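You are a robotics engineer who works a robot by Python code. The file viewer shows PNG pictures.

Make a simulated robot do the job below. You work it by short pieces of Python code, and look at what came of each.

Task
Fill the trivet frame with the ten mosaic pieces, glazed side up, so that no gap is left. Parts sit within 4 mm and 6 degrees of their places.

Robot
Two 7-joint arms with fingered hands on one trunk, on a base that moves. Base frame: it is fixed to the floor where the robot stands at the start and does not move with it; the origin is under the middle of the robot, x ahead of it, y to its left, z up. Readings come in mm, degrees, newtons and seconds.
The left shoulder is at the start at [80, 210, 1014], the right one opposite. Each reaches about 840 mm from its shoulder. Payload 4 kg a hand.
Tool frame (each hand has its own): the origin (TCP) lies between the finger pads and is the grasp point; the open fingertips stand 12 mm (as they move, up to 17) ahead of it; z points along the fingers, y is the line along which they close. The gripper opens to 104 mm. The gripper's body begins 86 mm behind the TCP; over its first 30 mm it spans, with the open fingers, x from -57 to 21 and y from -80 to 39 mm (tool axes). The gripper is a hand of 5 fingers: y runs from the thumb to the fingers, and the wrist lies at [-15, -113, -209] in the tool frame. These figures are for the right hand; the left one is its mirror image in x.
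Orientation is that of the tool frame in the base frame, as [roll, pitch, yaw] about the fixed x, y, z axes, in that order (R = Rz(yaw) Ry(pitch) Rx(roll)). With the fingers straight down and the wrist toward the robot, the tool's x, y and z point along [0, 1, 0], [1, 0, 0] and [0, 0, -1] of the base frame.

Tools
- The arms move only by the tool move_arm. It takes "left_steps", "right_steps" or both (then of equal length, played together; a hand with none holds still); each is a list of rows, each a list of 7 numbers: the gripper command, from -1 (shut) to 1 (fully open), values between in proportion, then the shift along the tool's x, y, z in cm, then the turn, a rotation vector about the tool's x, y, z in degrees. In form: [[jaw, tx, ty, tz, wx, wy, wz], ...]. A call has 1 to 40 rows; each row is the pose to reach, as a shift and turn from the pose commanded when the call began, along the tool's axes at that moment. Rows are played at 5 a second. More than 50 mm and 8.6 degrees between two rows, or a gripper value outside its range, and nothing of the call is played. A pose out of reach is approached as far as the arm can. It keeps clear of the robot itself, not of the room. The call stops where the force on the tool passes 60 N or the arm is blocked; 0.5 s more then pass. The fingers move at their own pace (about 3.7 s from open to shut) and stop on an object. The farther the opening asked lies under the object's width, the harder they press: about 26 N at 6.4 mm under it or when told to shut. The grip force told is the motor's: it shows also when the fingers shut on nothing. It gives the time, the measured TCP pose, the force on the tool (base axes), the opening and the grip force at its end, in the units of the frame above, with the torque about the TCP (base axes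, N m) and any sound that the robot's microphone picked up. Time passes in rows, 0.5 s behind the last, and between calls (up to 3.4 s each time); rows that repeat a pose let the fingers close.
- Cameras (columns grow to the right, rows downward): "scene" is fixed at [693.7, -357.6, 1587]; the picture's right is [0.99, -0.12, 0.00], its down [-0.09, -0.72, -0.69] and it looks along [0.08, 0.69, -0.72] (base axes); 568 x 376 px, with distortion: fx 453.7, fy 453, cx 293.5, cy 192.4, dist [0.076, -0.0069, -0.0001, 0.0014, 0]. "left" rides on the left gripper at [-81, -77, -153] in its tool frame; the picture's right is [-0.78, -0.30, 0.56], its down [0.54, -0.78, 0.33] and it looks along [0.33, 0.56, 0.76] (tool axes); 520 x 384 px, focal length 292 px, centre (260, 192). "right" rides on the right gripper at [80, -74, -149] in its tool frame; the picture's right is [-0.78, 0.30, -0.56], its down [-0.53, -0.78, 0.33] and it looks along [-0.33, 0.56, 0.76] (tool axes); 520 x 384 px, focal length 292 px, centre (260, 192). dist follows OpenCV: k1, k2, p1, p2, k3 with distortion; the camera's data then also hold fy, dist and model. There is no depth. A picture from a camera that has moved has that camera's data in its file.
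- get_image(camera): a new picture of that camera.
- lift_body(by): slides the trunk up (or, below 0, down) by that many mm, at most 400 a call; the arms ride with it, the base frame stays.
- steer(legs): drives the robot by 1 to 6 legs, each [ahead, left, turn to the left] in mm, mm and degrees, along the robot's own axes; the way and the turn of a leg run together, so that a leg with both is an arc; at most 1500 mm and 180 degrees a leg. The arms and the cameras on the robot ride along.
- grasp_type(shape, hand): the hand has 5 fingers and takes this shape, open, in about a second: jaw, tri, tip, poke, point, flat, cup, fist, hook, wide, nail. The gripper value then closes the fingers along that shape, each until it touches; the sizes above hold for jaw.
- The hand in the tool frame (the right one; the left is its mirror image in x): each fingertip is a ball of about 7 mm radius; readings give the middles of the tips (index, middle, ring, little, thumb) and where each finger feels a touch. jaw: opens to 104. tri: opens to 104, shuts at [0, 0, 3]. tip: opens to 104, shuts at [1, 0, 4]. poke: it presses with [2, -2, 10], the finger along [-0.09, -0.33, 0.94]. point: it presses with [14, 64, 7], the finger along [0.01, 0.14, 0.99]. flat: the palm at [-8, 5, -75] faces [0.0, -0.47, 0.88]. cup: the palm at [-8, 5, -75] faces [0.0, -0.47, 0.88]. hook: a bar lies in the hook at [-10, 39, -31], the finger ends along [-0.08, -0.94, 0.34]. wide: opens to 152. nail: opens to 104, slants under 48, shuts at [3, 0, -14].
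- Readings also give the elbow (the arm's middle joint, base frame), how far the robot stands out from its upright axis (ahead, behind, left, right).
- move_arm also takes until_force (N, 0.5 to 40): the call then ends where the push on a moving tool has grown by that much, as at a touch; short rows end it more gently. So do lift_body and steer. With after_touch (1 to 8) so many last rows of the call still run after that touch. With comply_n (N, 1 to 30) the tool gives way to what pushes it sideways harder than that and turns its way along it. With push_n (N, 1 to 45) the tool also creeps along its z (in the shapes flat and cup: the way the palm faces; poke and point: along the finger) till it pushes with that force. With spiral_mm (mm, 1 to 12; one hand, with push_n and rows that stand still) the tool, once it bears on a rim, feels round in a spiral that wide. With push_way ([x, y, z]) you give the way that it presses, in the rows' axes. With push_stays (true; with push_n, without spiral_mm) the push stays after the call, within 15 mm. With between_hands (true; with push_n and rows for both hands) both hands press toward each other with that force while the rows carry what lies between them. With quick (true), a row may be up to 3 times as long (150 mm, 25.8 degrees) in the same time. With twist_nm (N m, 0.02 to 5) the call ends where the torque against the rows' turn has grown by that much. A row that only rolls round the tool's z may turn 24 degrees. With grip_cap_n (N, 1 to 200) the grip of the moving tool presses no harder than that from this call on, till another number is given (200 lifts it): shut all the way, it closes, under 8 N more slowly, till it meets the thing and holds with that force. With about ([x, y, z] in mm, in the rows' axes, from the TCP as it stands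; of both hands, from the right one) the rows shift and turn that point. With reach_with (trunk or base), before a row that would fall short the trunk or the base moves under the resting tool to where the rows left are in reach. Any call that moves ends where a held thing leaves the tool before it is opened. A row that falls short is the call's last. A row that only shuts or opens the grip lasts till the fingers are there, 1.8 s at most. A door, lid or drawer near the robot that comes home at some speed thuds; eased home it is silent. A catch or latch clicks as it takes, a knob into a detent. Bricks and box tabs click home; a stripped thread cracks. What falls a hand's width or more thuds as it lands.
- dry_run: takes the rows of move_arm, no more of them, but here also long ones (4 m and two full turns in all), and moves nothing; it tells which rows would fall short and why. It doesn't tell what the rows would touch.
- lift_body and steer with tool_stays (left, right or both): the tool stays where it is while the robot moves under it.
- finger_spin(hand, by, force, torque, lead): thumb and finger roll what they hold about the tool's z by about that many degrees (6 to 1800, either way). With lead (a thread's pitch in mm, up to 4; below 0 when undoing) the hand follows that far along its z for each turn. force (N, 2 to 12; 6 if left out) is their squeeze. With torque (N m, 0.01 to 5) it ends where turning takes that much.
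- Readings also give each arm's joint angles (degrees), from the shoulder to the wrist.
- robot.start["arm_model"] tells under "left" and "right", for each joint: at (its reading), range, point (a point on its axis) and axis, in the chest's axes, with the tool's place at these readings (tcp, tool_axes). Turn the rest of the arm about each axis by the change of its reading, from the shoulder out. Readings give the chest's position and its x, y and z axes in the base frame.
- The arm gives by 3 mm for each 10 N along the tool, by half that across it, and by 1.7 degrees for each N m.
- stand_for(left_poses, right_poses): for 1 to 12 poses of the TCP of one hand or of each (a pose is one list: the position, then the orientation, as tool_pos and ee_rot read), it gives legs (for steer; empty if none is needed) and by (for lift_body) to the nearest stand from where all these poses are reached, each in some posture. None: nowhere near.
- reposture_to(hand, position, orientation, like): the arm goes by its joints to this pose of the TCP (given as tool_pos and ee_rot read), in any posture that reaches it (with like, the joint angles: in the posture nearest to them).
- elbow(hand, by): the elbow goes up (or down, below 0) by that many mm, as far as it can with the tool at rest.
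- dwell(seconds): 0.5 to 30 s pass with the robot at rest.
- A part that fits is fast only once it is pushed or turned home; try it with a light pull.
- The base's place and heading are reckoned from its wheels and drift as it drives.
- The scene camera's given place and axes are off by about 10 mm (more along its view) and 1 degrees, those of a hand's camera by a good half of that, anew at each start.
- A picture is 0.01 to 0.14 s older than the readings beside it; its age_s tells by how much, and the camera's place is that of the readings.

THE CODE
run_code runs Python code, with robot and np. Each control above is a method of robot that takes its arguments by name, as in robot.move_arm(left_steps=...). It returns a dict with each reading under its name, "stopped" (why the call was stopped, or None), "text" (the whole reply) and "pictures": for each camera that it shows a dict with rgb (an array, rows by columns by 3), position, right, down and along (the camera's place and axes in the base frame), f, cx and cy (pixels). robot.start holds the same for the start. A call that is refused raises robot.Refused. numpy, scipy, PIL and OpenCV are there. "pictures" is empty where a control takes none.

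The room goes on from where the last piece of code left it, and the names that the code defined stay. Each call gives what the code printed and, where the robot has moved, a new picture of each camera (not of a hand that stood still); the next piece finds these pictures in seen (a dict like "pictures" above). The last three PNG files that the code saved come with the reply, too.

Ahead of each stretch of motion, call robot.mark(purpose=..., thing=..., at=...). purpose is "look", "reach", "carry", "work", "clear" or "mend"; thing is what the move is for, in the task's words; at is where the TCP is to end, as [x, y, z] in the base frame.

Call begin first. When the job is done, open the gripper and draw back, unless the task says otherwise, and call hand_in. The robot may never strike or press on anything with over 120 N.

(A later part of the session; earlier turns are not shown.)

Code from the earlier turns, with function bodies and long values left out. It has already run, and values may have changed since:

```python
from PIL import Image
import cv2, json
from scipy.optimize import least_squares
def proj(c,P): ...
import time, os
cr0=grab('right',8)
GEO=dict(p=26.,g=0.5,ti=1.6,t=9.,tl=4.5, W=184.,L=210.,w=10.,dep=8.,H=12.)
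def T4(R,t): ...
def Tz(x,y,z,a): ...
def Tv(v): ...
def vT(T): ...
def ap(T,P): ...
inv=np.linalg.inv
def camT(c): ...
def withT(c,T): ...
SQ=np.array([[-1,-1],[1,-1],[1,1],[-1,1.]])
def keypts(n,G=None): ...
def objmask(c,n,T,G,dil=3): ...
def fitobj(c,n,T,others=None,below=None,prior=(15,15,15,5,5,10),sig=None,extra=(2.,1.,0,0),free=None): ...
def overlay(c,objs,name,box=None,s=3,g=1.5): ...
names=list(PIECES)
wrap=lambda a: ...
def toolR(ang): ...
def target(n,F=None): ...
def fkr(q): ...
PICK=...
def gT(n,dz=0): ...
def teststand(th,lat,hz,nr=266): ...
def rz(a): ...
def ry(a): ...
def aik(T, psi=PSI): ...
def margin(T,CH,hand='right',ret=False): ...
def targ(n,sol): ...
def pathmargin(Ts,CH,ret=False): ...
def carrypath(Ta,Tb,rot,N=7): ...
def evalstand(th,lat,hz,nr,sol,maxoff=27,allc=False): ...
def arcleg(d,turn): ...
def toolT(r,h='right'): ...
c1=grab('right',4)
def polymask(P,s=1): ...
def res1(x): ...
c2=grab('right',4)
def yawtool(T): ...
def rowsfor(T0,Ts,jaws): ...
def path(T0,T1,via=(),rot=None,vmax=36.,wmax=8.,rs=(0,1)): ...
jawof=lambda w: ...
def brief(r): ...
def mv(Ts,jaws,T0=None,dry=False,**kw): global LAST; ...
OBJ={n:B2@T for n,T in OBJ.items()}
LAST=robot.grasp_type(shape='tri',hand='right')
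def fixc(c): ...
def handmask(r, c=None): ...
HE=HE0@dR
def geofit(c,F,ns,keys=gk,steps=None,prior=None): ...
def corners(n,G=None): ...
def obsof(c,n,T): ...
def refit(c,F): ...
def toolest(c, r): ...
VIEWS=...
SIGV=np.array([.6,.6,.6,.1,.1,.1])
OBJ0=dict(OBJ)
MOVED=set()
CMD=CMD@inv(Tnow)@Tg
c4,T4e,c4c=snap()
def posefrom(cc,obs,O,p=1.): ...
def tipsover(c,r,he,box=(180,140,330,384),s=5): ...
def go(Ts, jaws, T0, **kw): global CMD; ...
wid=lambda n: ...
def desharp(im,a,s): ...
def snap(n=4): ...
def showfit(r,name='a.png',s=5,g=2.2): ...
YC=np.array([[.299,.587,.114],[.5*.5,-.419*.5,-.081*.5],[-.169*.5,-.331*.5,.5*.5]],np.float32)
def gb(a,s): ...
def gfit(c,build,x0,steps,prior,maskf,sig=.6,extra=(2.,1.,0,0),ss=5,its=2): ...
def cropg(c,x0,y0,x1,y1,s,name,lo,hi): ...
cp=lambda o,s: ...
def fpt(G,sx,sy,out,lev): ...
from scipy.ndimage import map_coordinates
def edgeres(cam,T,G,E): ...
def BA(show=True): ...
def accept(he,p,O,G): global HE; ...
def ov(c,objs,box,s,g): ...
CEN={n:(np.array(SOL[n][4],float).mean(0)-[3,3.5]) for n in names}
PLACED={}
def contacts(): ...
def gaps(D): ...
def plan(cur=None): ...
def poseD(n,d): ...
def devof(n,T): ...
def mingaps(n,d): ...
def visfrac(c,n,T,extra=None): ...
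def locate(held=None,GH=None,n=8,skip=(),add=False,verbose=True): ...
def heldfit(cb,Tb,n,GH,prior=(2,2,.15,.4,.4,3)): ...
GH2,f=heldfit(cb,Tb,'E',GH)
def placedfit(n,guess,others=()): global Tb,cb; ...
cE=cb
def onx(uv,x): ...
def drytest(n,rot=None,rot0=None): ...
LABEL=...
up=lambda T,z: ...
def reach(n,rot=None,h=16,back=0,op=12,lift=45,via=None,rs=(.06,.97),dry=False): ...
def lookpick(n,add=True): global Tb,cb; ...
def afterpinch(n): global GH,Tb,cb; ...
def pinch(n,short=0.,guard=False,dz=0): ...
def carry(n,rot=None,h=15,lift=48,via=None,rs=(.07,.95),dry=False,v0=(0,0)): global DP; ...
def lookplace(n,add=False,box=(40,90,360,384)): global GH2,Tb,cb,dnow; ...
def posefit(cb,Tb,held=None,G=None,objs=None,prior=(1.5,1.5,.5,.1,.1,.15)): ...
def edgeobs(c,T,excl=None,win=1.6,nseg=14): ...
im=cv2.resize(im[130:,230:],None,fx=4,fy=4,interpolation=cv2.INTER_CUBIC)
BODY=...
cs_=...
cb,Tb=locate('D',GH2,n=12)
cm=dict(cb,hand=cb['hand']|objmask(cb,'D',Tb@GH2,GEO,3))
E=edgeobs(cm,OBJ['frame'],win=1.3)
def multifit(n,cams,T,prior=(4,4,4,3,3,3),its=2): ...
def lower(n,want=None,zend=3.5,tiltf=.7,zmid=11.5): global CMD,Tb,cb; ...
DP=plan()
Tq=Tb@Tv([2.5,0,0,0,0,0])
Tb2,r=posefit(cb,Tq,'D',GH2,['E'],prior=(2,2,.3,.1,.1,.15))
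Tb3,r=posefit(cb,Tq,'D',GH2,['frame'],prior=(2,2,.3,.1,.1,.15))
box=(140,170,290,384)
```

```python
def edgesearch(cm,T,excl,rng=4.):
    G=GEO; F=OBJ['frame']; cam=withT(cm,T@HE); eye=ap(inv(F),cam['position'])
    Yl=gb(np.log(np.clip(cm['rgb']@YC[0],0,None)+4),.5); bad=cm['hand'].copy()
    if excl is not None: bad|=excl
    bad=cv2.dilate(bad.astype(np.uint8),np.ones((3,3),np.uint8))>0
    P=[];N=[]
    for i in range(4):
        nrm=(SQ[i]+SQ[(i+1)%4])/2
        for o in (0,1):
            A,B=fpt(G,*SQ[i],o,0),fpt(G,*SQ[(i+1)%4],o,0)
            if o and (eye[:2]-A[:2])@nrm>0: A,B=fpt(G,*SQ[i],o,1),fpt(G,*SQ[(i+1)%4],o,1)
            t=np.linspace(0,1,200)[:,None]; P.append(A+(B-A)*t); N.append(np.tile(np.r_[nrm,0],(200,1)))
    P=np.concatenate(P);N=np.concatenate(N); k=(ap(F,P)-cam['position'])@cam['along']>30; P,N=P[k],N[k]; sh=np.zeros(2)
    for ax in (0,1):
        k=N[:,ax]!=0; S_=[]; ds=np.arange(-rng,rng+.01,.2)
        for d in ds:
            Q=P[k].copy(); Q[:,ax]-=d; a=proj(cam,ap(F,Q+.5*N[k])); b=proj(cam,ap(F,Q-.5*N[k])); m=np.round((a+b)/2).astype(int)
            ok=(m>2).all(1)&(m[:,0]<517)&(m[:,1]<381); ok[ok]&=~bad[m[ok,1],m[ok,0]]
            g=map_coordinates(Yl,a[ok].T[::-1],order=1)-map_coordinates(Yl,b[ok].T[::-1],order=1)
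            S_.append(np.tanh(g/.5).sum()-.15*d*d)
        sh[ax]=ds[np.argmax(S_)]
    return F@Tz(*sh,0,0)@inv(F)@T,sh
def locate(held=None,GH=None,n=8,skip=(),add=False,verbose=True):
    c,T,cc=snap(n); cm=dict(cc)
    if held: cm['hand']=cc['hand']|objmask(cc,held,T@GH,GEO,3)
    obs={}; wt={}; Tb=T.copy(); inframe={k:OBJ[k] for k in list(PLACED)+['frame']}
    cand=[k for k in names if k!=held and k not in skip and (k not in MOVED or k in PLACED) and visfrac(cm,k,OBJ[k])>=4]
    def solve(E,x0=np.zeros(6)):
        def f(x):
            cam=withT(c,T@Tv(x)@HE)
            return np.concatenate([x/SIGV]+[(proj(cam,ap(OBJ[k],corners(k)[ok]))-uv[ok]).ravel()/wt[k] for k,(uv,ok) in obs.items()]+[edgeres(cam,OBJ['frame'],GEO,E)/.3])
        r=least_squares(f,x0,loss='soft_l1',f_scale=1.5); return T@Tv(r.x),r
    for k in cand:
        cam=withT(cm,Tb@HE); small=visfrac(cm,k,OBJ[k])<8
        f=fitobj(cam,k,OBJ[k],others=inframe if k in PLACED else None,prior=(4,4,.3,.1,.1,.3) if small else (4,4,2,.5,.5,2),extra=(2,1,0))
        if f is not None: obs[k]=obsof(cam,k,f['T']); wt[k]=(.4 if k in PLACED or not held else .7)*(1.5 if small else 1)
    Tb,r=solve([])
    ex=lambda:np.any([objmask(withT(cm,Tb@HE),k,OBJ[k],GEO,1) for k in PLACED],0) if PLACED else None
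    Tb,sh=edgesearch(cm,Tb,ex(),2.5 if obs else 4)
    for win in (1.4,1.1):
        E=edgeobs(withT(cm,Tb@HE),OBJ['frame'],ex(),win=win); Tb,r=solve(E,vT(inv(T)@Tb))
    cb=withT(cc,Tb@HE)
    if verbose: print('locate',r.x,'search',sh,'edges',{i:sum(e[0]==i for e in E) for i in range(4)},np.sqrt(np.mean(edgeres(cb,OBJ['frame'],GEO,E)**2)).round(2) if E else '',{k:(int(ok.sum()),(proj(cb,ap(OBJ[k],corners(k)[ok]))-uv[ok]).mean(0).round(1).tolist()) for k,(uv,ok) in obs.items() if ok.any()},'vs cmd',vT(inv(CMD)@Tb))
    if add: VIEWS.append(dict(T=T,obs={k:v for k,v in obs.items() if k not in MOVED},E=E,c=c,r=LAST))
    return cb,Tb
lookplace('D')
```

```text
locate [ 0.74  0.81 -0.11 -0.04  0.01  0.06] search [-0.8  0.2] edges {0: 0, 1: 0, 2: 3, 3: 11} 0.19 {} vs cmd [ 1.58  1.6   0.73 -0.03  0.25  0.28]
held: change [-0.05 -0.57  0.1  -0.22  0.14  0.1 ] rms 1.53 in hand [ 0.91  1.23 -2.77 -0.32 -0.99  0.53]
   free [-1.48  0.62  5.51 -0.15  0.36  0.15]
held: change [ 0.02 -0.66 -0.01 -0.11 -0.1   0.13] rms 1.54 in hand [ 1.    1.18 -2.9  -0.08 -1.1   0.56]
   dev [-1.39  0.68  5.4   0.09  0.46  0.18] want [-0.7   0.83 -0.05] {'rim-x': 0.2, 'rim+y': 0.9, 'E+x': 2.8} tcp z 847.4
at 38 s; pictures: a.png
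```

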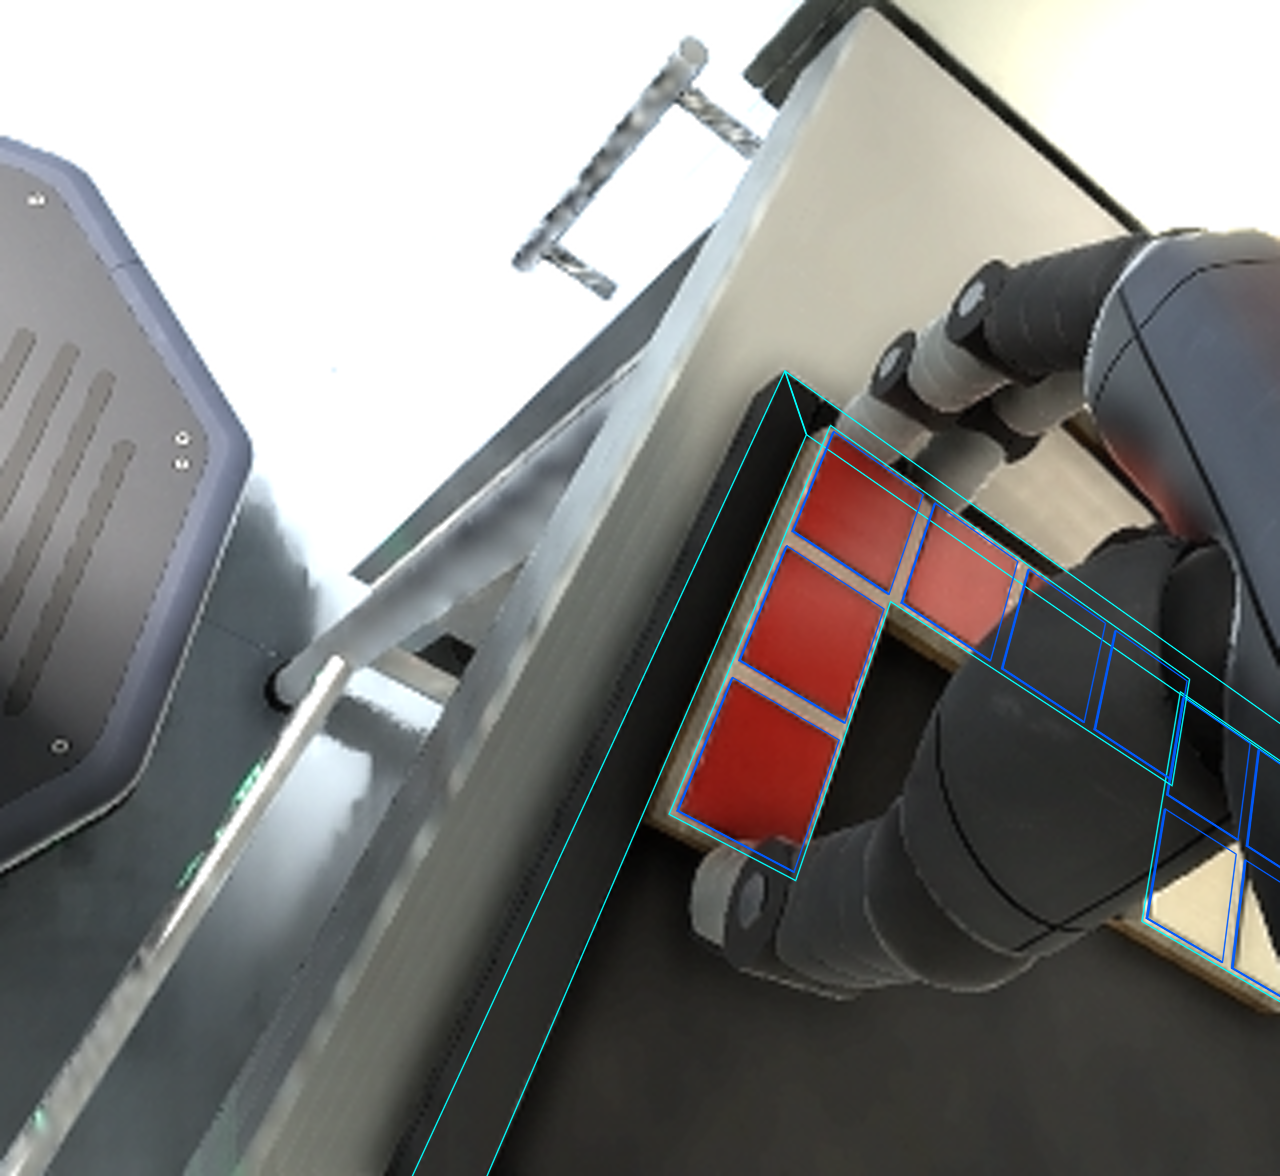

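```python
def release(n,shift=(0,0,0),others=()):
    F=OBJ['frame']; T1=F@Tz(*shift,0)@inv(F)@Tb; jc=jawof(wid(n)-8); jo=jawof(wid(n)+7)
    if np.any(shift): go([T1,T1],jc,Tb)
    robot.mark(purpose='clear',thing=LABEL[n],at=(Tb[:3,3]+[0,0,30]).round().tolist())
    go([T1],jo,T1)
    placedfit(n,poseD(n,dnow[[0,1,5]]+[shift[0],shift[1],0]),others)
release('D',(.8,0,0))
```

```text
stopped None | pos [732.8, 148.0, 847.7] [179.8, 0.6, -130.2] F [-1.0, -1.0, 0.3] [0.02, 0.06, 0.01] w 69.1 grip 11.8
 tips [[7.4, 41.0, 3.5], [-9.1, 41.5, 3.9], [-25.7, -3.9, -65.3], [-37.3, -6.0, -69.5], [0.7, -43.8, 3.0]] 
 q [2.2, -1.8, 4.6, 125.4, 39.8, -110.5, -62.3] elbow [706.0, -122.4, 874.1] chest [493.7, -81.0, 1173.3] {'right_touch': [[8.3, 36.8, 4.8], [-9.0, 36.7, 4.7], None, None, [-0.1, -39.5, 2.8]], "right joints allow a turn about the tool's z of": [120.0, 0.0]}
 err [-0.27 -1.28 -0.33 -0.05  0.07 -0.16]
stopped None | pos [733.3, 147.6, 846.3] [179.8, 0.6, -130.3] F [-0.2, -0.3, 1.2] [-0.04, -0.01, -0.03] w 81.8 grip 0.1
 tips [[8.6, 47.5, 4.2], [-8.8, 48.7, 3.5], [-24.8, -6.6, -57.7], [-36.2, -7.9, -64.7], [-0.3, -48.2, 2.9]] 
 q [2.3, -1.8, 4.7, 125.2, 39.7, -110.5, -62.5] elbow [706.0, -122.4, 874.1] chest [493.8, -80.9, 1173.2] {'left_mean force': [0.17, -0.06, 0.02], 'right_mean force': [0.02, -0.29, 1.7], "right joints allow a turn about the tool's z of": [120.0, 0.0]}
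 err [-0.27 -1.93  1.07 -0.05  0.07 -0.06]
locate [ 0.22  0.41 -0.14 -0.03 -0.01  0.07] search [-0.2  0.6] edges {0: 0, 1: 0, 2: 4, 3: 10} 0.08 {} vs cmd [ 1.28  0.33  1.48 -0.12  0.31  0.29]
D free fit [-0.44 -0.94  0.98 -0.28  0.27  0.16] 1.82 | flat fit [ 0.12 -0.34  0.3 ] 1.96 {'rim-x': 1.7, 'rim+y': 1.8, 'E+x': 1.3}
at 41 s; pictures: scene, right, a.png
```

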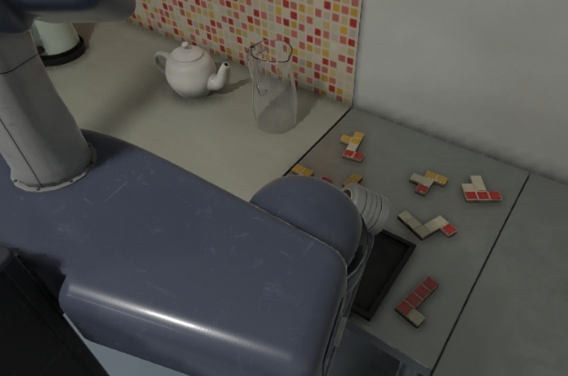

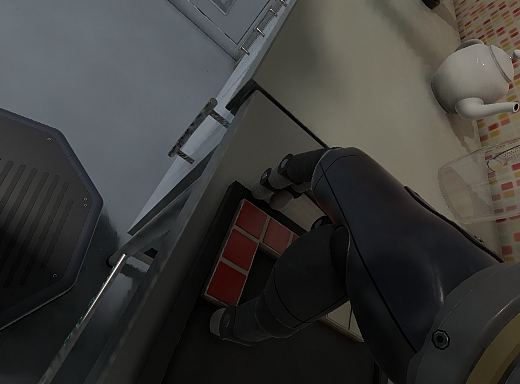

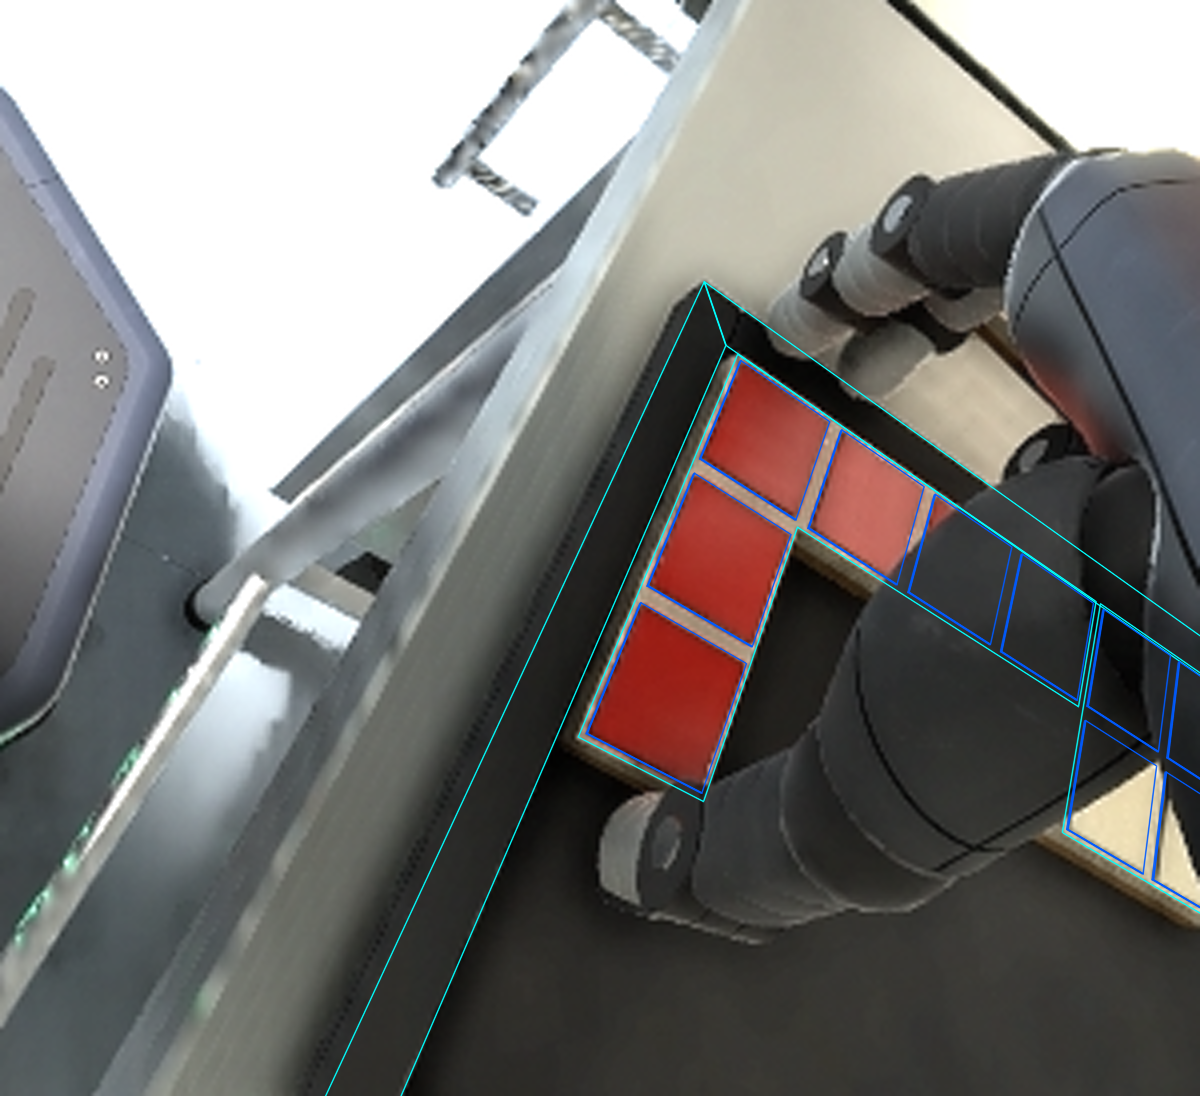

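```python
cD=cb; TD=Tb
def drycand(n,k,c,rot=None,rot0=None):
    g=lambda dz:T4(toolR(90*k),[c[0]*GEO['p'],c[1]*GEO['p'],dz])
    Tp=OBJ[n]@g(4.5); Tq=target(n)@g(11); T0=CMD
    A=path(up(T0,20),up(Tp,30),rot=rot0,vmax=90,wmax=25); B=path(up(Tp,30),up(Tq,20),rot=rot,vmax=90,wmax=25)
    r=robot.dry_run(right_steps=rowsfor(T0,[up(T0,20)]+A+[Tp,up(Tp,30)]+B+[Tq],[0]*50))
    print(n,k,c,'phi',round(wrap(yawtool(Tp)-50)),round(wrap(yawtool(Tq)-50)),'rows',len(A)+2,len(A)+len(B)+4,':',r['text'].split('right fingertips')[0].strip())
for a in [('I',1,(1.15,0)),('I',2,(1,.25)),('I',0,(1,.05)),('A',1,(1.25,0)),('A',2,(0,.9)),('J',1,(1.2,0)),('J',2,(0,-.9)),('B',0,(.5,2.1)),('B',1,(.9,2.5)),('B',2,(0,1.1)),('G',0,(1,0)),('H',1,(1,1)),('H',0,(1,0)),('F',0,(0,-1.2)),('F',1,(.85,.5)),('F',2,(.5,-.1)),('C',0,(2,1))]: drycand(*a)
```

```text
I 1 (1.15, 0) phi 68 0 rows 8 15 : every row is in reach
I 2 (1, 0.25) phi 158 90 rows 8 15 : every row is in reach
I 0 (1, 0.05) phi -22 -90 rows 9 16 : every row is in reach
A 1 (1.25, 0) phi 82 0 rows 6 14 : right hand would fall short: row 12, 13, 14 (row 12: the arm would meet the robot's body; short by 34.0 mm and 12.0 degrees; the last pose is in reach with the trunk moved by 50.0 mm; with reach_with the robot looks for a place from which the rows are in reach)
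A 2 (0, 0.9) phi 172 90 rows 8 16 : every row is in reach
J 1 (1.2, 0) phi 76 0 rows 7 15 : every row is in reach
J 2 (0, -0.9) phi 166 90 rows 8 16 : every row is in reach
B 0 (0.5, 2.1) phi 0 0 rows 8 16 : every row is in reach
B 1 (0.9, 2.5) phi 90 90 rows 7 15 : every row is in reach
B 2 (0, 1.1) phi 180 -180 rows 8 16 : every row is in reach
G 0 (1, 0) phi 1 90 rows 9 17 : every row is in reach
H 1 (1, 1) phi 34 90 rows 10 18 : every row is in reach
H 0 (1, 0) phi -56 0 rows 10 18 : every row is in reach
F 0 (0, -1.2) phi -5 90 rows 8 16 : every row is in reach
F 1 (0.85, 0.5) phi 85 -180 rows 7 15 : every row is in reach
F 2 (0.5, -0.1) phi 175 -90 rows 8 16 : right hand would fall short: row 14, 15, 16 (row 14: joint 6, 7 at its end (1 is at the shoulder); short by 13.0 mm and 8.0 degrees; another posture of the arm reaches the last pose; with reach_with the robot looks for a place from which the rows are in reach)
C 0 (2, 1) phi 10 -180 rows 9 20 : every row is in reach
at 41 s; pictures: scene
```

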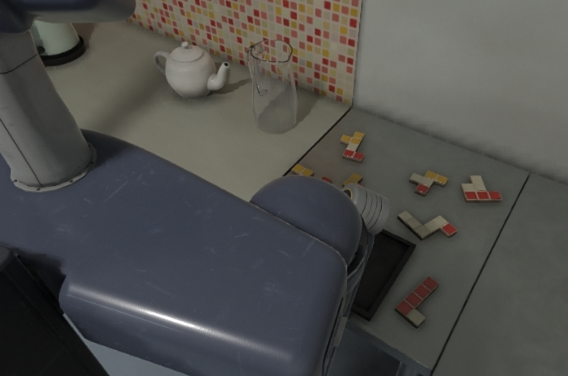

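```python
PICK['I']=(1,(1.15,0),1); GZ=5.0
z0=LAST['right_tool_pos'][2]
LAST=robot.lift_body(by=50); brief(LAST); CMD=up(CMD,50)
cb,Tb=locate(add=True); cU=cb
for m in 'DE':
    f=fitobj(cb,m,OBJ[m],others={k:OBJ[k] for k in ['frame','D','E']},prior=(3,3,3,.1,.1,2)); print(m,devof(m,f['T']),f['sd'],f['n'])
print(devof('D',multifit('D',[(cD,['frame','E']),(cU,['frame','E'])],OBJ['D'],(4,4,4,.01,.01,3))))
n='I'; Tp=OBJ[n]@gT(n,GZ); Th=up(Tp,16)
robot.mark(purpose='reach',thing=LABEL[n],at=Tp[:3,3].round().tolist())
go(path(CMD,Th,via=[Th[:3,3]+[0,0,35]],rs=(0,.95)),jawof(wid(n)+12),CMD); lookpick(n)
```

```text
stopped None | pos [732.0, 148.4, 896.2] [179.9, 0.6, -130.3] F [-0.2, -0.1, -0.4] [0.01, 0.01, 0.01] w 81.2 grip 0.1
 tips [[8.6, 47.5, 4.2], [-8.6, 48.8, 4.5], [-24.9, -6.8, -55.0], [-37.1, -7.9, -61.1], [-0.3, -48.2, 2.9]] 
 q [4.0, -1.9, 2.7, 125.3, 39.6, -110.5, -62.4] elbow [706.1, -118.2, 924.9] chest [495.0, -81.3, 1223.2] {}
locate [ 0.2   0.15  0.01  0.   -0.04  0.08] search [0.1 0.1] edges {0: 0, 1: 7, 2: 6, 3: 5} 0.15 {'A': (6, [-0.1, -0.0]), 'D': (18, [0.1, -0.0])} vs cmd [1.62 1.29 2.02 0.03 0.28 0.25]
D [-0.32 -0.73  0.89 -0.15  0.13  0.17] [0.05 0.05 0.1  0.07 0.07 0.04] 5323
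E [-0.95 -0.27  1.33 -0.04  0.06  0.39] [0.23 0.44 0.52 0.1  0.1  0.16] 821
[-0.28 -0.71  0.8  -0.01  0.01  0.2 ]
stopped None | pos [1022.8, 213.2, 849.5] [180.0, -0.4, -152.4] F [-1.1, 0.1, 1.6] [0.02, 0.01, 0.01] w 34.9 grip 0.0
 tips [[9.1, 25.6, 4.0], [-8.9, 24.7, 3.4], [-24.9, -6.8, -55.0], [-37.1, -7.9, -61.1], [-0.2, -25.4, 3.6]] 
 q [26.4, 33.2, 14.3, 72.9, 30.2, -103.8, -82.5] elbow [827.8, 2.5, 962.4] chest [495.9, -80.4, 1223.0] {"right joints allow a turn about the tool's z of": [260.0, -120.0]}
 err [ 2.62 -0.31  1.76 -0.01  0.44 -0.03]
locate [ 0.24 -0.93 -0.54  0.12 -0.39  0.05] search [-0.7  0.1] edges {0: 10, 1: 25, 2: 0, 3: 0} 0.26 {'B': (4, [0.6, -0.4]), 'C': (24, [-0.1, -0.1]), 'F': (24, [0.2, 0.2]), 'I': (16, [0.3, 0.0])} vs cmd [ 2.59 -1.    1.65  0.14  0.03  0.01]
I seen off by [-0.28 -0.21  0.06] 2.23
to go [-2.32  0.83 14.34 -0.14 -0.03 -0.07]
at 45 s; pictures: scene, right, left, a.png
```

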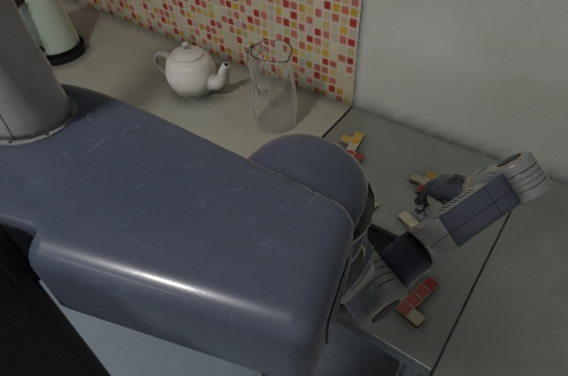

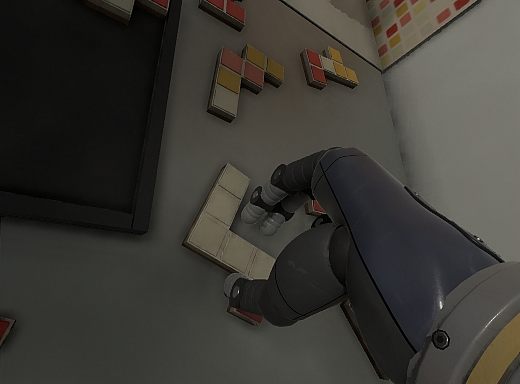

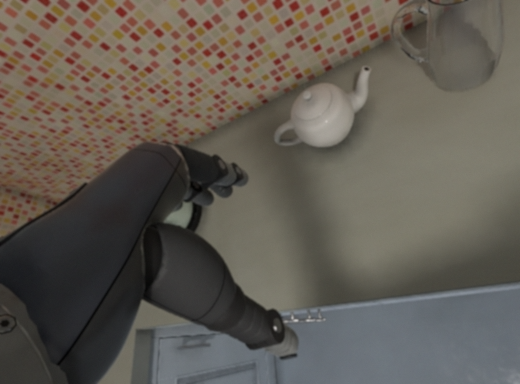

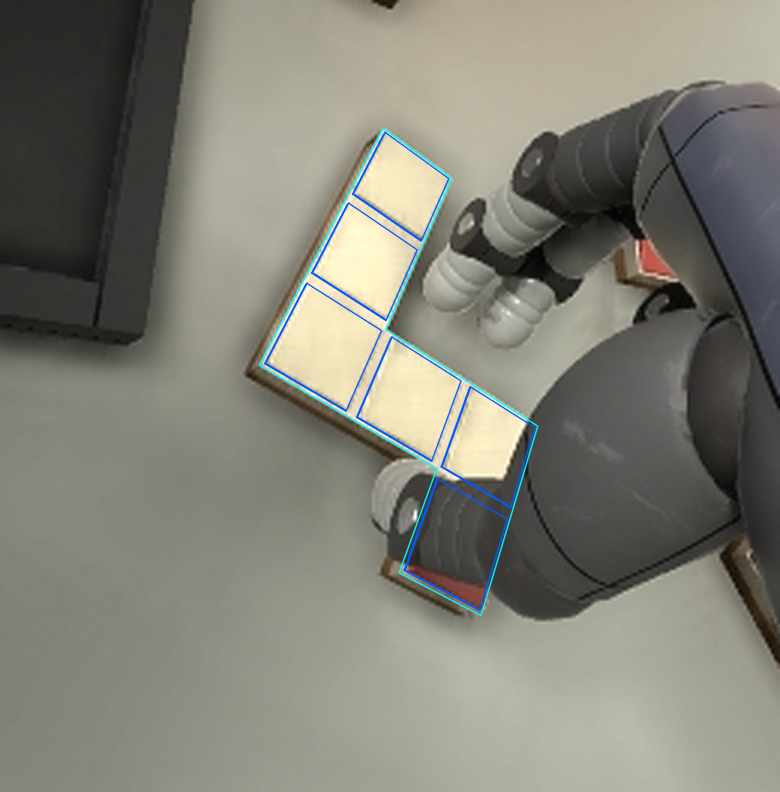

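```python
VIEWS[0]['c']=cr0; VIEWS[1]['c']=c1
for V in VIEWS:
    c=V['c']
    if 'raw' not in c: c['raw']=c['rgb']; c['rgb']=desharp(c['raw'],.7,1.)
    c['hand']=c['hand']|(BODY&(np.arange(520)[None]>335))
dep=GEO['dep']; accept(*BA()); GEO['dep']=dep
for vi,ns in ((3,'C'),(4,'C'),(4,'CE'),(5,'AF'),(7,'CD'),(1,'AB'),(len(VIEWS)-1,'IF')):
    V=VIEWS[vi]; cc=withT(V['c'],V['camT'])
    F={n:fitobj(cc,n,OBJ0[n],free=[0,1,5],extra=(1,0)) for n in ns}
    print(vi,ns,end=' '); geofit(cc,F,ns,['g','ti','t','tl','tr'],prior=[1,1,3,3,.3])
```

```text
cost 204.4 2137 HE [  4.38  -1.52 -18.54   0.91   0.36  -0.99] [0.39 0.5  0.48 0.07 0.06 0.09] z,p,zf [830.65  25.22 836.  ] [0.39 0.04 0.4 ] tilt [-0.06 -0.07] 
 frame [827.1  161.39  50.09] [178.76 204.09   9.23   8.33  10.6 ] [0.28 0.33 0.04 0.76 0.38] play 2.2554275857609696 2.3649114482259392
3 C {'g': np.float64(0.63), 'ti': np.float64(1.58), 't': np.float64(10.68), 'tl': np.float64(5.64), 'tr': np.float64(0.71)} [ 0.   -0.02  0.05  0.01  0.2   0.02] [0.01 0.02 0.13 0.09 0.07] 2.5908533572369867
4 C {'g': np.float64(0.59), 'ti': np.float64(1.55), 't': np.float64(10.92), 'tl': np.float64(5.6), 'tr': np.float64(0.72)} [ 0.1   0.16 -0.41  0.07  0.14  0.02] [0.01 0.01 0.07 0.04 0.04] 2.708723162328672
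4 CE {'g': np.float64(0.61), 'ti': np.float64(1.63), 't': np.float64(10.97), 'tl': np.float64(5.63), 'tr': np.float64(0.81)} [-0.03 -0.03  0.1  -0.15  0.14 -0.02] [0.01 0.01 0.09 0.05 0.05] 2.754202449385878
5 AF {'g': np.float64(0.59), 'ti': np.float64(1.84), 't': np.float64(10.35), 'tl': np.float64(5.96), 'tr': np.float64(0.93)} [ 0.14 -0.15  0.41  0.04  0.1   0.04] [0.02 0.02 0.05 0.07 0.04] 2.080360806103269
7 CD {'g': np.float64(0.62), 'ti': np.float64(1.73), 't': np.float64(10.67), 'tl': np.float64(6.74), 'tr': np.float64(1.07)} [ 0.03 -0.02  0.03  0.15  0.07  0.  ] [0.01 0.02 0.21 0.22 0.06] 3.1151350779561895
1 AB {'g': np.float64(0.7), 'ti': np.float64(1.69), 't': np.float64(10.62), 'tl': np.float64(6.18), 'tr': np.float64(0.67)} [ 0.02  0.04 -0.16  0.09  0.03  0.02] [0.02 0.02 0.44 0.33 0.1 ] 3.4106725167219434
10 IF {'g': np.float64(0.67), 'ti': np.float64(1.91), 't': np.float64(10.52), 'tl': np.float64(5.76), 'tr': np.float64(0.74)} [ 0.07 -0.03  0.09  0.12 -0.04  0.06] [0.02 0.03 0.06 0.09 0.07] 1.9112143451100567
at 45 s; pictures: none, as the robot has not moved
```

```python
GEO.update(g=.62,ti=1.68,t=10.6,tl=5.75,tr=.78)
t0=time.time()
for V in VIEWS:
    cc=withT(V['c'],V['camT'])
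    for n in list(V['obs']):
        f=fitobj(cc,n,OBJ0[n],prior=(3,3,3,1,1,2),extra=(1,0,0))
        if f is None: del V['obs'][n]; continue
        uv,ok=obsof(cc,n,f['T']); V['obs'][n]=(uv,ok&V['obs'][n][1])
c4b=withT(c4,VIEWS[4]['camT']); Tc4,e=posefrom(c4b,VIEWS[4]['obs'],OBJ0); E4=inv(Tc4)@OBJ0['E']@Tz(12,-20,-GEO['t'],0); p4=GEO['p']
accept(*BA()); GEO['dep']=dep; print(time.time()-t0)
for i,V in enumerate(VIEWS):
    cc=withT(V['c'],V['camT']); E=V.get('E') or []; rs=edgeres(cc,OBJ['frame'],GEO,E)
    print(i,vT(inv(V['T'])@V['Tba']),{k:(proj(cc,ap(OBJ0[k],corners(k)[ok]))-uv[ok]).mean(0).round(1).tolist() for k,(uv,ok) in V['obs'].items() if ok.any()},{key:round(float(np.mean([r for e,r in zip(E,rs) if e[:2]==key])),2) for key in sorted({e[:2] for e in E})})
def relocate(c,objs):
    # camera pose of a kept picture, from the frame's edges and loose pieces
    T=camT(c); obs={}
    for k in objs:
        f=fitobj(c,k,OBJ0[k],prior=(3,3,2,.5,.5,2),extra=(2,1,0)); obs[k]=obsof(c,k,f['T'])
    Tb=T
    for win in (1.5,1.1):
        cc=withT(c,Tb); E=edgeobs(cc,OBJ['frame'],np.any([objmask(cc,k,OBJ[k],GEO,1) for k in c['pl']],0),win=win)
        f=lambda x:np.concatenate([x/[.8,.8,.8,.1,.1,.1]]+[(proj(withT(c,T@Tv(x)),ap(OBJ0[k],corners(k)[ok]))-uv[ok]).ravel()/.6 for k,(uv,ok) in obs.items()]+[edgeres(withT(c,T@Tv(x)),OBJ['frame'],GEO,E)/.3])
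        Tb=T@Tv(least_squares(f,np.zeros(6)).x)
    return withT(c,Tb)
cE['pl']='E';cD['pl']='DE';cU['pl']='DE'
cE2,cD2,cU2=relocate(cE,'AF'),relocate(cD,''),relocate(cU,'A')
TEf=multifit('E',[(cE2,['frame']),(cD2,['frame','D']),(cU2,['frame','D'])],OBJ['E'],(4,4,4,.01,.01,3),3); TDf=multifit('D',[(cD2,['frame','E']),(cU2,['frame','E'])],OBJ['D'],(4,4,4,.01,.01,3),3)
print(devof('E',TEf),devof('D',TDf),GEO)
```

```text
cost 123.0 2127 HE [  4.4   -1.23 -18.45   0.93   0.35  -0.98] [0.39 0.5  0.48 0.07 0.06 0.09] z,p,zf [830.67  25.18 835.95] [0.39 0.04 0.4 ] tilt [-0.04 -0.04] 
 frame [827.28 161.33  50.1 ] [178.59 204.01   9.23   8.33  10.62] [0.28 0.33 0.04 0.76 0.38] play 2.3399441931876765 2.5806746142365853
18.588662147521973
0 [ 0.11 -0.01 -0.76 -0.03  0.23  0.03] {'J': [0.0, -0.0]} {(0, 0): -0.0, (0, 1): 0.07, (1, 0): -0.55, (1, 1): 0.59, (2, 0): 0.13, (2, 1): -0.1, (3, 0): -0.15, (3, 1): 0.1}
1 [ 0.   -0.01  0.68  0.05 -0.09 -0.01] {'A': [-0.0, -0.0], 'B': [-0.0, 0.0], 'C': [-0.0, -0.0], 'D': [-0.0, -0.0], 'E': [0.0, 0.1], 'F': [0.1, 0.1], 'G': [0.0, -0.1], 'H': [-0.0, 0.0]} {(0, 0): -0.19, (0, 1): 0.19, (1, 0): -0.2, (1, 1): 0.1, (2, 0): 0.16, (2, 1): -0.1, (3, 0): 0.13, (3, 1): 0.08}
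2 [-0.13  0.42  0.33  0.01  0.01  0.01] {'B': [0.0, -0.0], 'C': [-0.1, -0.0], 'G': [0.0, 0.0]} {}
3 [ 0.22 -0.35  0.07  0.04  0.    0.  ] {'C': [0.0, 0.0], 'E': [-0.0, -0.1], 'F': [-0.1, 0.1], 'D': [-0.1, 0.0]} {}
4 [-0.17 -0.04 -0.05 -0.01  0.01  0.03] {'C': [-0.0, 0.0], 'E': [0.0, 0.0], 'F': [0.0, -0.0], 'D': [0.0, -0.0]} {}
5 [ 0.18  0.25 -0.02 -0.03 -0.02 -0.08] {'A': [0.0, 0.0], 'F': [0.0, 0.0]} {(1, 0): 0.32, (1, 1): -0.08, (2, 0): 0.12, (2, 1): -0.16, (3, 0): 0.31, (3, 1): -0.05}
6 [ 0.07 -0.39  0.27 -0.02  0.02  0.01] {'A': [-0.0, -0.0], 'F': [0.0, 0.0]} {(1, 0): 0.14, (1, 1): -0.17, (2, 0): 0.12, (2, 1): -0.13, (3, 0): 0.25, (3, 1): -0.17}
7 [ 0.05  0.22 -0.05 -0.02 -0.03 -0.08] {'C': [-0.0, 0.0], 'D': [0.0, -0.0]} {}
8 [-0.14  0.33 -0.47 -0.02 -0.04  0.05] {} {(1, 0): -0.14, (2, 1): -0.08, (3, 0): -0.08, (3, 1): 0.1}
9 [ 0.01 -0.06 -0.01 -0.   -0.01  0.01] {'A': [0.0, 0.0]} {(1, 0): 0.09, (1, 1): -0.08, (2, 1): -0.0, (3, 0): -0.09, (3, 1): 0.29}
10 [ 0.03 -0.28  0.03  0.04 -0.08  0.01] {'B': [0.1, 0.0], 'C': [0.0, 0.0], 'F': [0.0, 0.0], 'I': [0.0, -0.0]} {(0, 0): -0.22, (0, 1): 0.2, (1, 0): 0.14, (1, 1): -0.08}
[-0.25  0.15  0.01  0.03 -0.04  0.15] [-0.29 -0.69  0.23  0.02 -0.04  0.14] {'p': np.float64(25.178237203437746), 'g': np.float64(0.6190824853436938), 'ti': np.float64(1.67751383125388), 't': np.float64(10.584313459101862), 'tl': np.float64(5.741490791493934), 'W': np.float64(178.5876046172519), 'L': np.float64(204.00657224173855), 'w': np.float64(9.229960653444765), 'dep': 6.8, 'H': np.float64(10.624727432271147), 'tr': np.float64(0.7788457073678728), 'gl': np.float64(0.0)}
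at 45 s; pictures: none, as the robot has not moved
```

```python
GEO['dep']=6.7; GZ=4.5
PLACED['E']=np.array([-.3,.1,.15]); PLACED['D']=np.array([-.22,-.62,.14])
for m in PLACED: OBJ[m]=poseD(m,PLACED[m])
SIGV=np.array([.5,.5,.45,.07,.08,.07])
lookpick('I',add=False)
def rebase(k=.7):
    global CMD
    CMD=CMD@Tv(vT(inv(CMD)@Tb)*k)
rebase(.8)
pinch('I')
```

```text
locate [ 0.   -0.27  0.05  0.03 -0.05  0.  ] search [-0.1 -0.1] edges {0: 10, 1: 25, 2: 0, 3: 0} 0.19 {'B': (4, [0.0, -0.0]), 'C': (24, [-0.0, -0.0]), 'F': (24, [0.1, 0.1]), 'I': (16, [0.1, 0.0])} vs cmd [ 2.36 -0.34  2.25  0.05  0.37 -0.03]
I seen off by [-0.04 -0.04 -0.05] 2.03
to go [-2.01  0.09 13.71 -0.01 -0.34 -0.12]
stopped None | pos [1025.1, 215.3, 835.3] [179.9, 0.3, -152.4] F [-0.1, -0.6, 1.2] [0.0, -0.01, -0.01] w 19.2 grip 12.0
 tips [[9.5, 14.6, 3.8], [-7.4, 16.3, 3.5], [-24.6, -7.2, -59.7], [-35.6, -7.1, -65.7], [0.4, -18.4, 2.1]] 
 q [26.5, 32.4, 14.3, 71.5, 30.2, -101.3, -84.1] elbow [827.0, -3.2, 962.8] chest [495.8, -80.4, 1223.0] {'left_mean force': [-0.07, -0.02, -0.1], 'right_mean force': [-0.14, 0.04, 0.36], 'right_touch': [[9.2, 11.2, 4.9], [-7.8, 10.4, 4.8], None, None, [-0.3, -12.7, 5.4]], "right joints allow a turn about the tool's z of": [250.0, -110.0]}
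 err [-0.82  0.25 -0.01 -0.15 -0.28  0.12]
locate [ 1.17 -0.07 -0.31 -0.01 -0.02  0.  ] search [-0.3 -0.3] edges {0: 10, 1: 24, 2: 0, 3: 0} 0.19 {'C': (24, [-0.0, -0.0]), 'F': (24, [0.1, 0.0])} vs cmd [-0.05 -0.01  0.14 -0.12 -0.27  0.15]
I shifted by [-0.19 -1.06  1.17] 2.03
free [ 0.04  0.01 -0.12 -0.21  0.32  0.01] in hand [-0.59  1.45 -4.81 -0.12 -0.35  1.33]
at 47 s; pictures: scene, right, a.png
```

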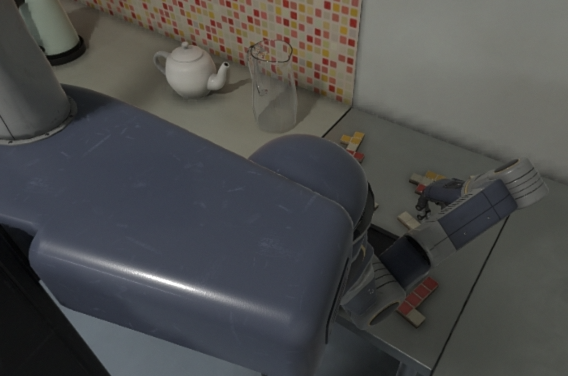

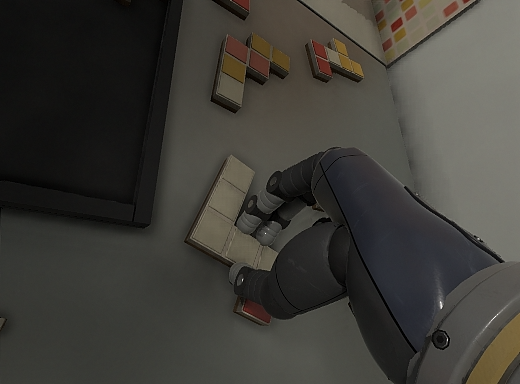

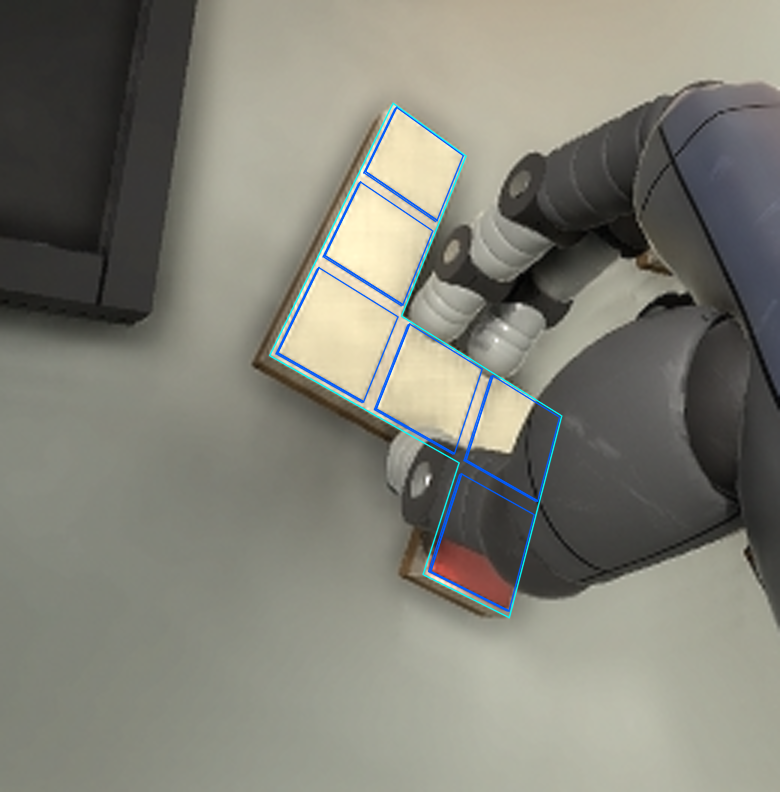

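```python
r=carry('I',dry=True,h=16)
if r['text'].startswith('every'):
    carry('I',h=16); lookplace('I',add=True)
```

```text
12 every row is in reach
right fingertips at the last pose, as now bent (base frame): [[774.0, 162.0, 856.0], [787.0, 152.0, 856.0], [784.0, 123.0, 920.0], [793.0, 116.0, 926.0], [759.0, 131.0, 857.0]]
stopped stopped in row 3 (right hand): the held thing left the tool; the commanded pose is now the measured one | pos [989.7, 203.2, 871.0] [-180.0, 0.4, -162.5] F [-0.7, -0.2, -0.5] [0.03, 0.01, 0.03] w 15.1 grip 0.1
 tips [[8.7, 14.8, 3.8], [-7.6, 15.2, 4.2], [-25.0, -7.5, -55.6], [-35.5, -8.2, -61.9], [-0.2, -16.0, 3.6]] 
 q [22.1, 25.2, 16.0, 89.6, 30.4, -103.5, -69.1] elbow [797.5, -17.3, 944.9] chest [496.0, -80.3, 1223.0] {"right joints allow a turn about the tool's z of": [250.0, -140.0], 'stopped in row 3 (right hand)': 'the held thing left the tool; the commanded pose is now the measured one'}
 err [-126.78  187.82   -9.07   -0.3     0.07  -58.52]
locate [-0.12  0.26 -0.81 -0.01 -0.05  0.02] search [ 0.1 -0.1] edges {0: 7, 1: 26, 2: 4, 3: 0} 0.14 {'B': (11, [0.0, 0.0]), 'C': (24, [0.0, 0.0]), 'E': (19, [-0.1, 0.1]), 'F': (24, [0.1, 0.0])} vs cmd [-126.34  188.59  -10.2    -0.32    0.04  -58.49]
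held: change [-0.71  0.1  -0.97 -0.62 -1.97 -0.96] rms 4.68 in hand [-1.61  1.45 -5.38 -0.73  1.63  0.38]
   free [ 174.77 -128.49   26.39   -2.2    -0.41   57.74]
held: change [-0.76 -0.63 -0.02  0.01 -0.02 -0.64] rms 4.73 in hand [-1.42  2.19 -4.83 -0.12 -0.33  0.7 ]
   dev [ 174.35 -129.09   27.35   -0.1     0.01   58.06] want [-0.11 -0.77  0.21] {'D+y': 9.0, 'E+x': -164.8, 'rim-x': 9.0, 'D-x': 9.0} tcp z 872.1
at 48 s; pictures: scene, right, a.png
```

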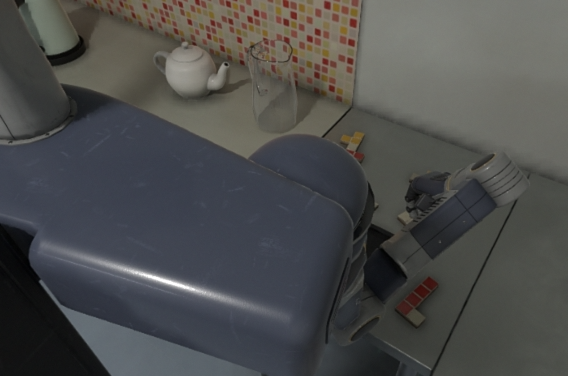

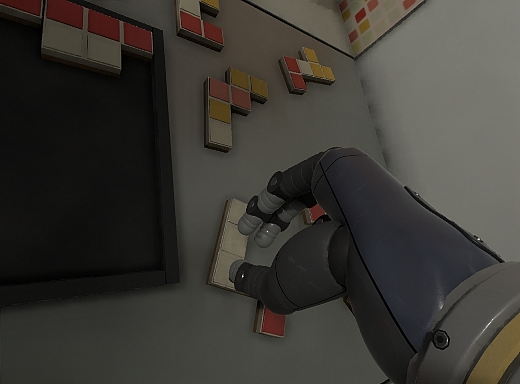

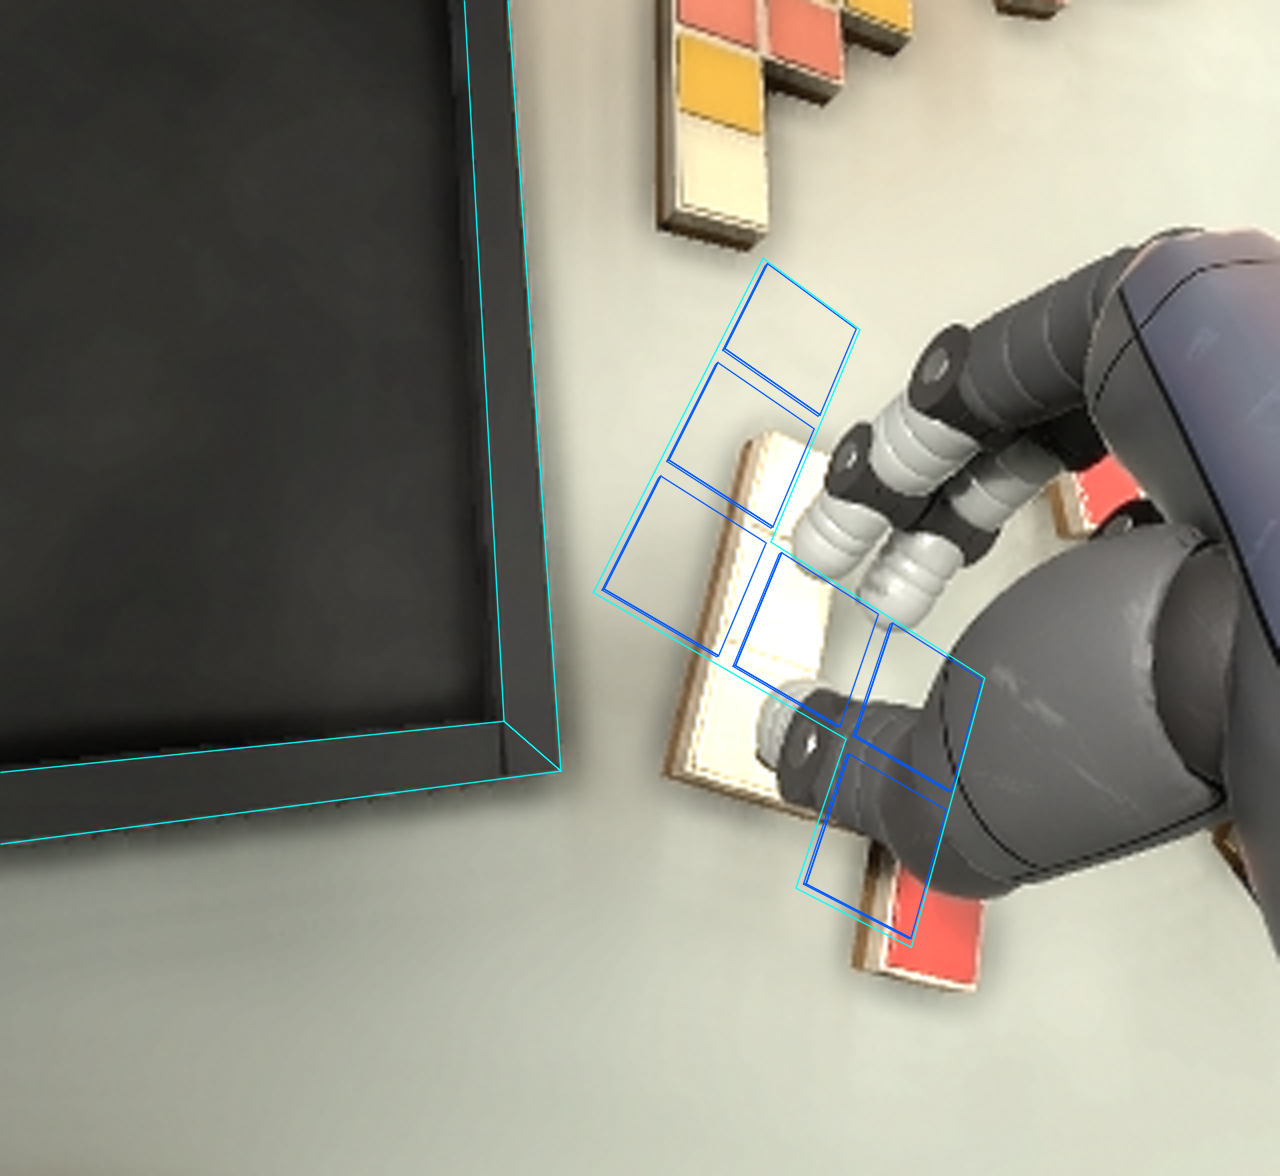

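```python
print([l for l in LAST['text'].split('\n') if 'sound' in l or 'heard' in l or 'thud' in l])
CMD=Tb.copy()
cb,Tb=locate(skip=('I',))
f=fitobj(cb,'I',OBJ['I'],free=[0,1,5],prior=(10,10,1,1,1,10),extra=(4,3,2,1,0,0)); print(f['x'],f['rms']); 
overlay(cb,{'I':f['T']},'a.png',(100,120,360,384),3,2.3)
```

```text
[]
locate [-0.11  0.22 -0.89 -0.01 -0.07  0.03] search [ 0.1 -0.1] edges {0: 7, 1: 26, 2: 4, 3: 0} 0.15 {'B': (11, [0.0, 0.0]), 'C': (24, [0.0, -0.0]), 'E': (19, [-0.1, 0.1]), 'F': (24, [0.1, 0.0])} vs cmd [ 0.01 -0.04 -0.08 -0.   -0.02  0.01]
[-0.42 -0.78  0.41] 2.464415212614389
at 48 s; pictures: a.png
```

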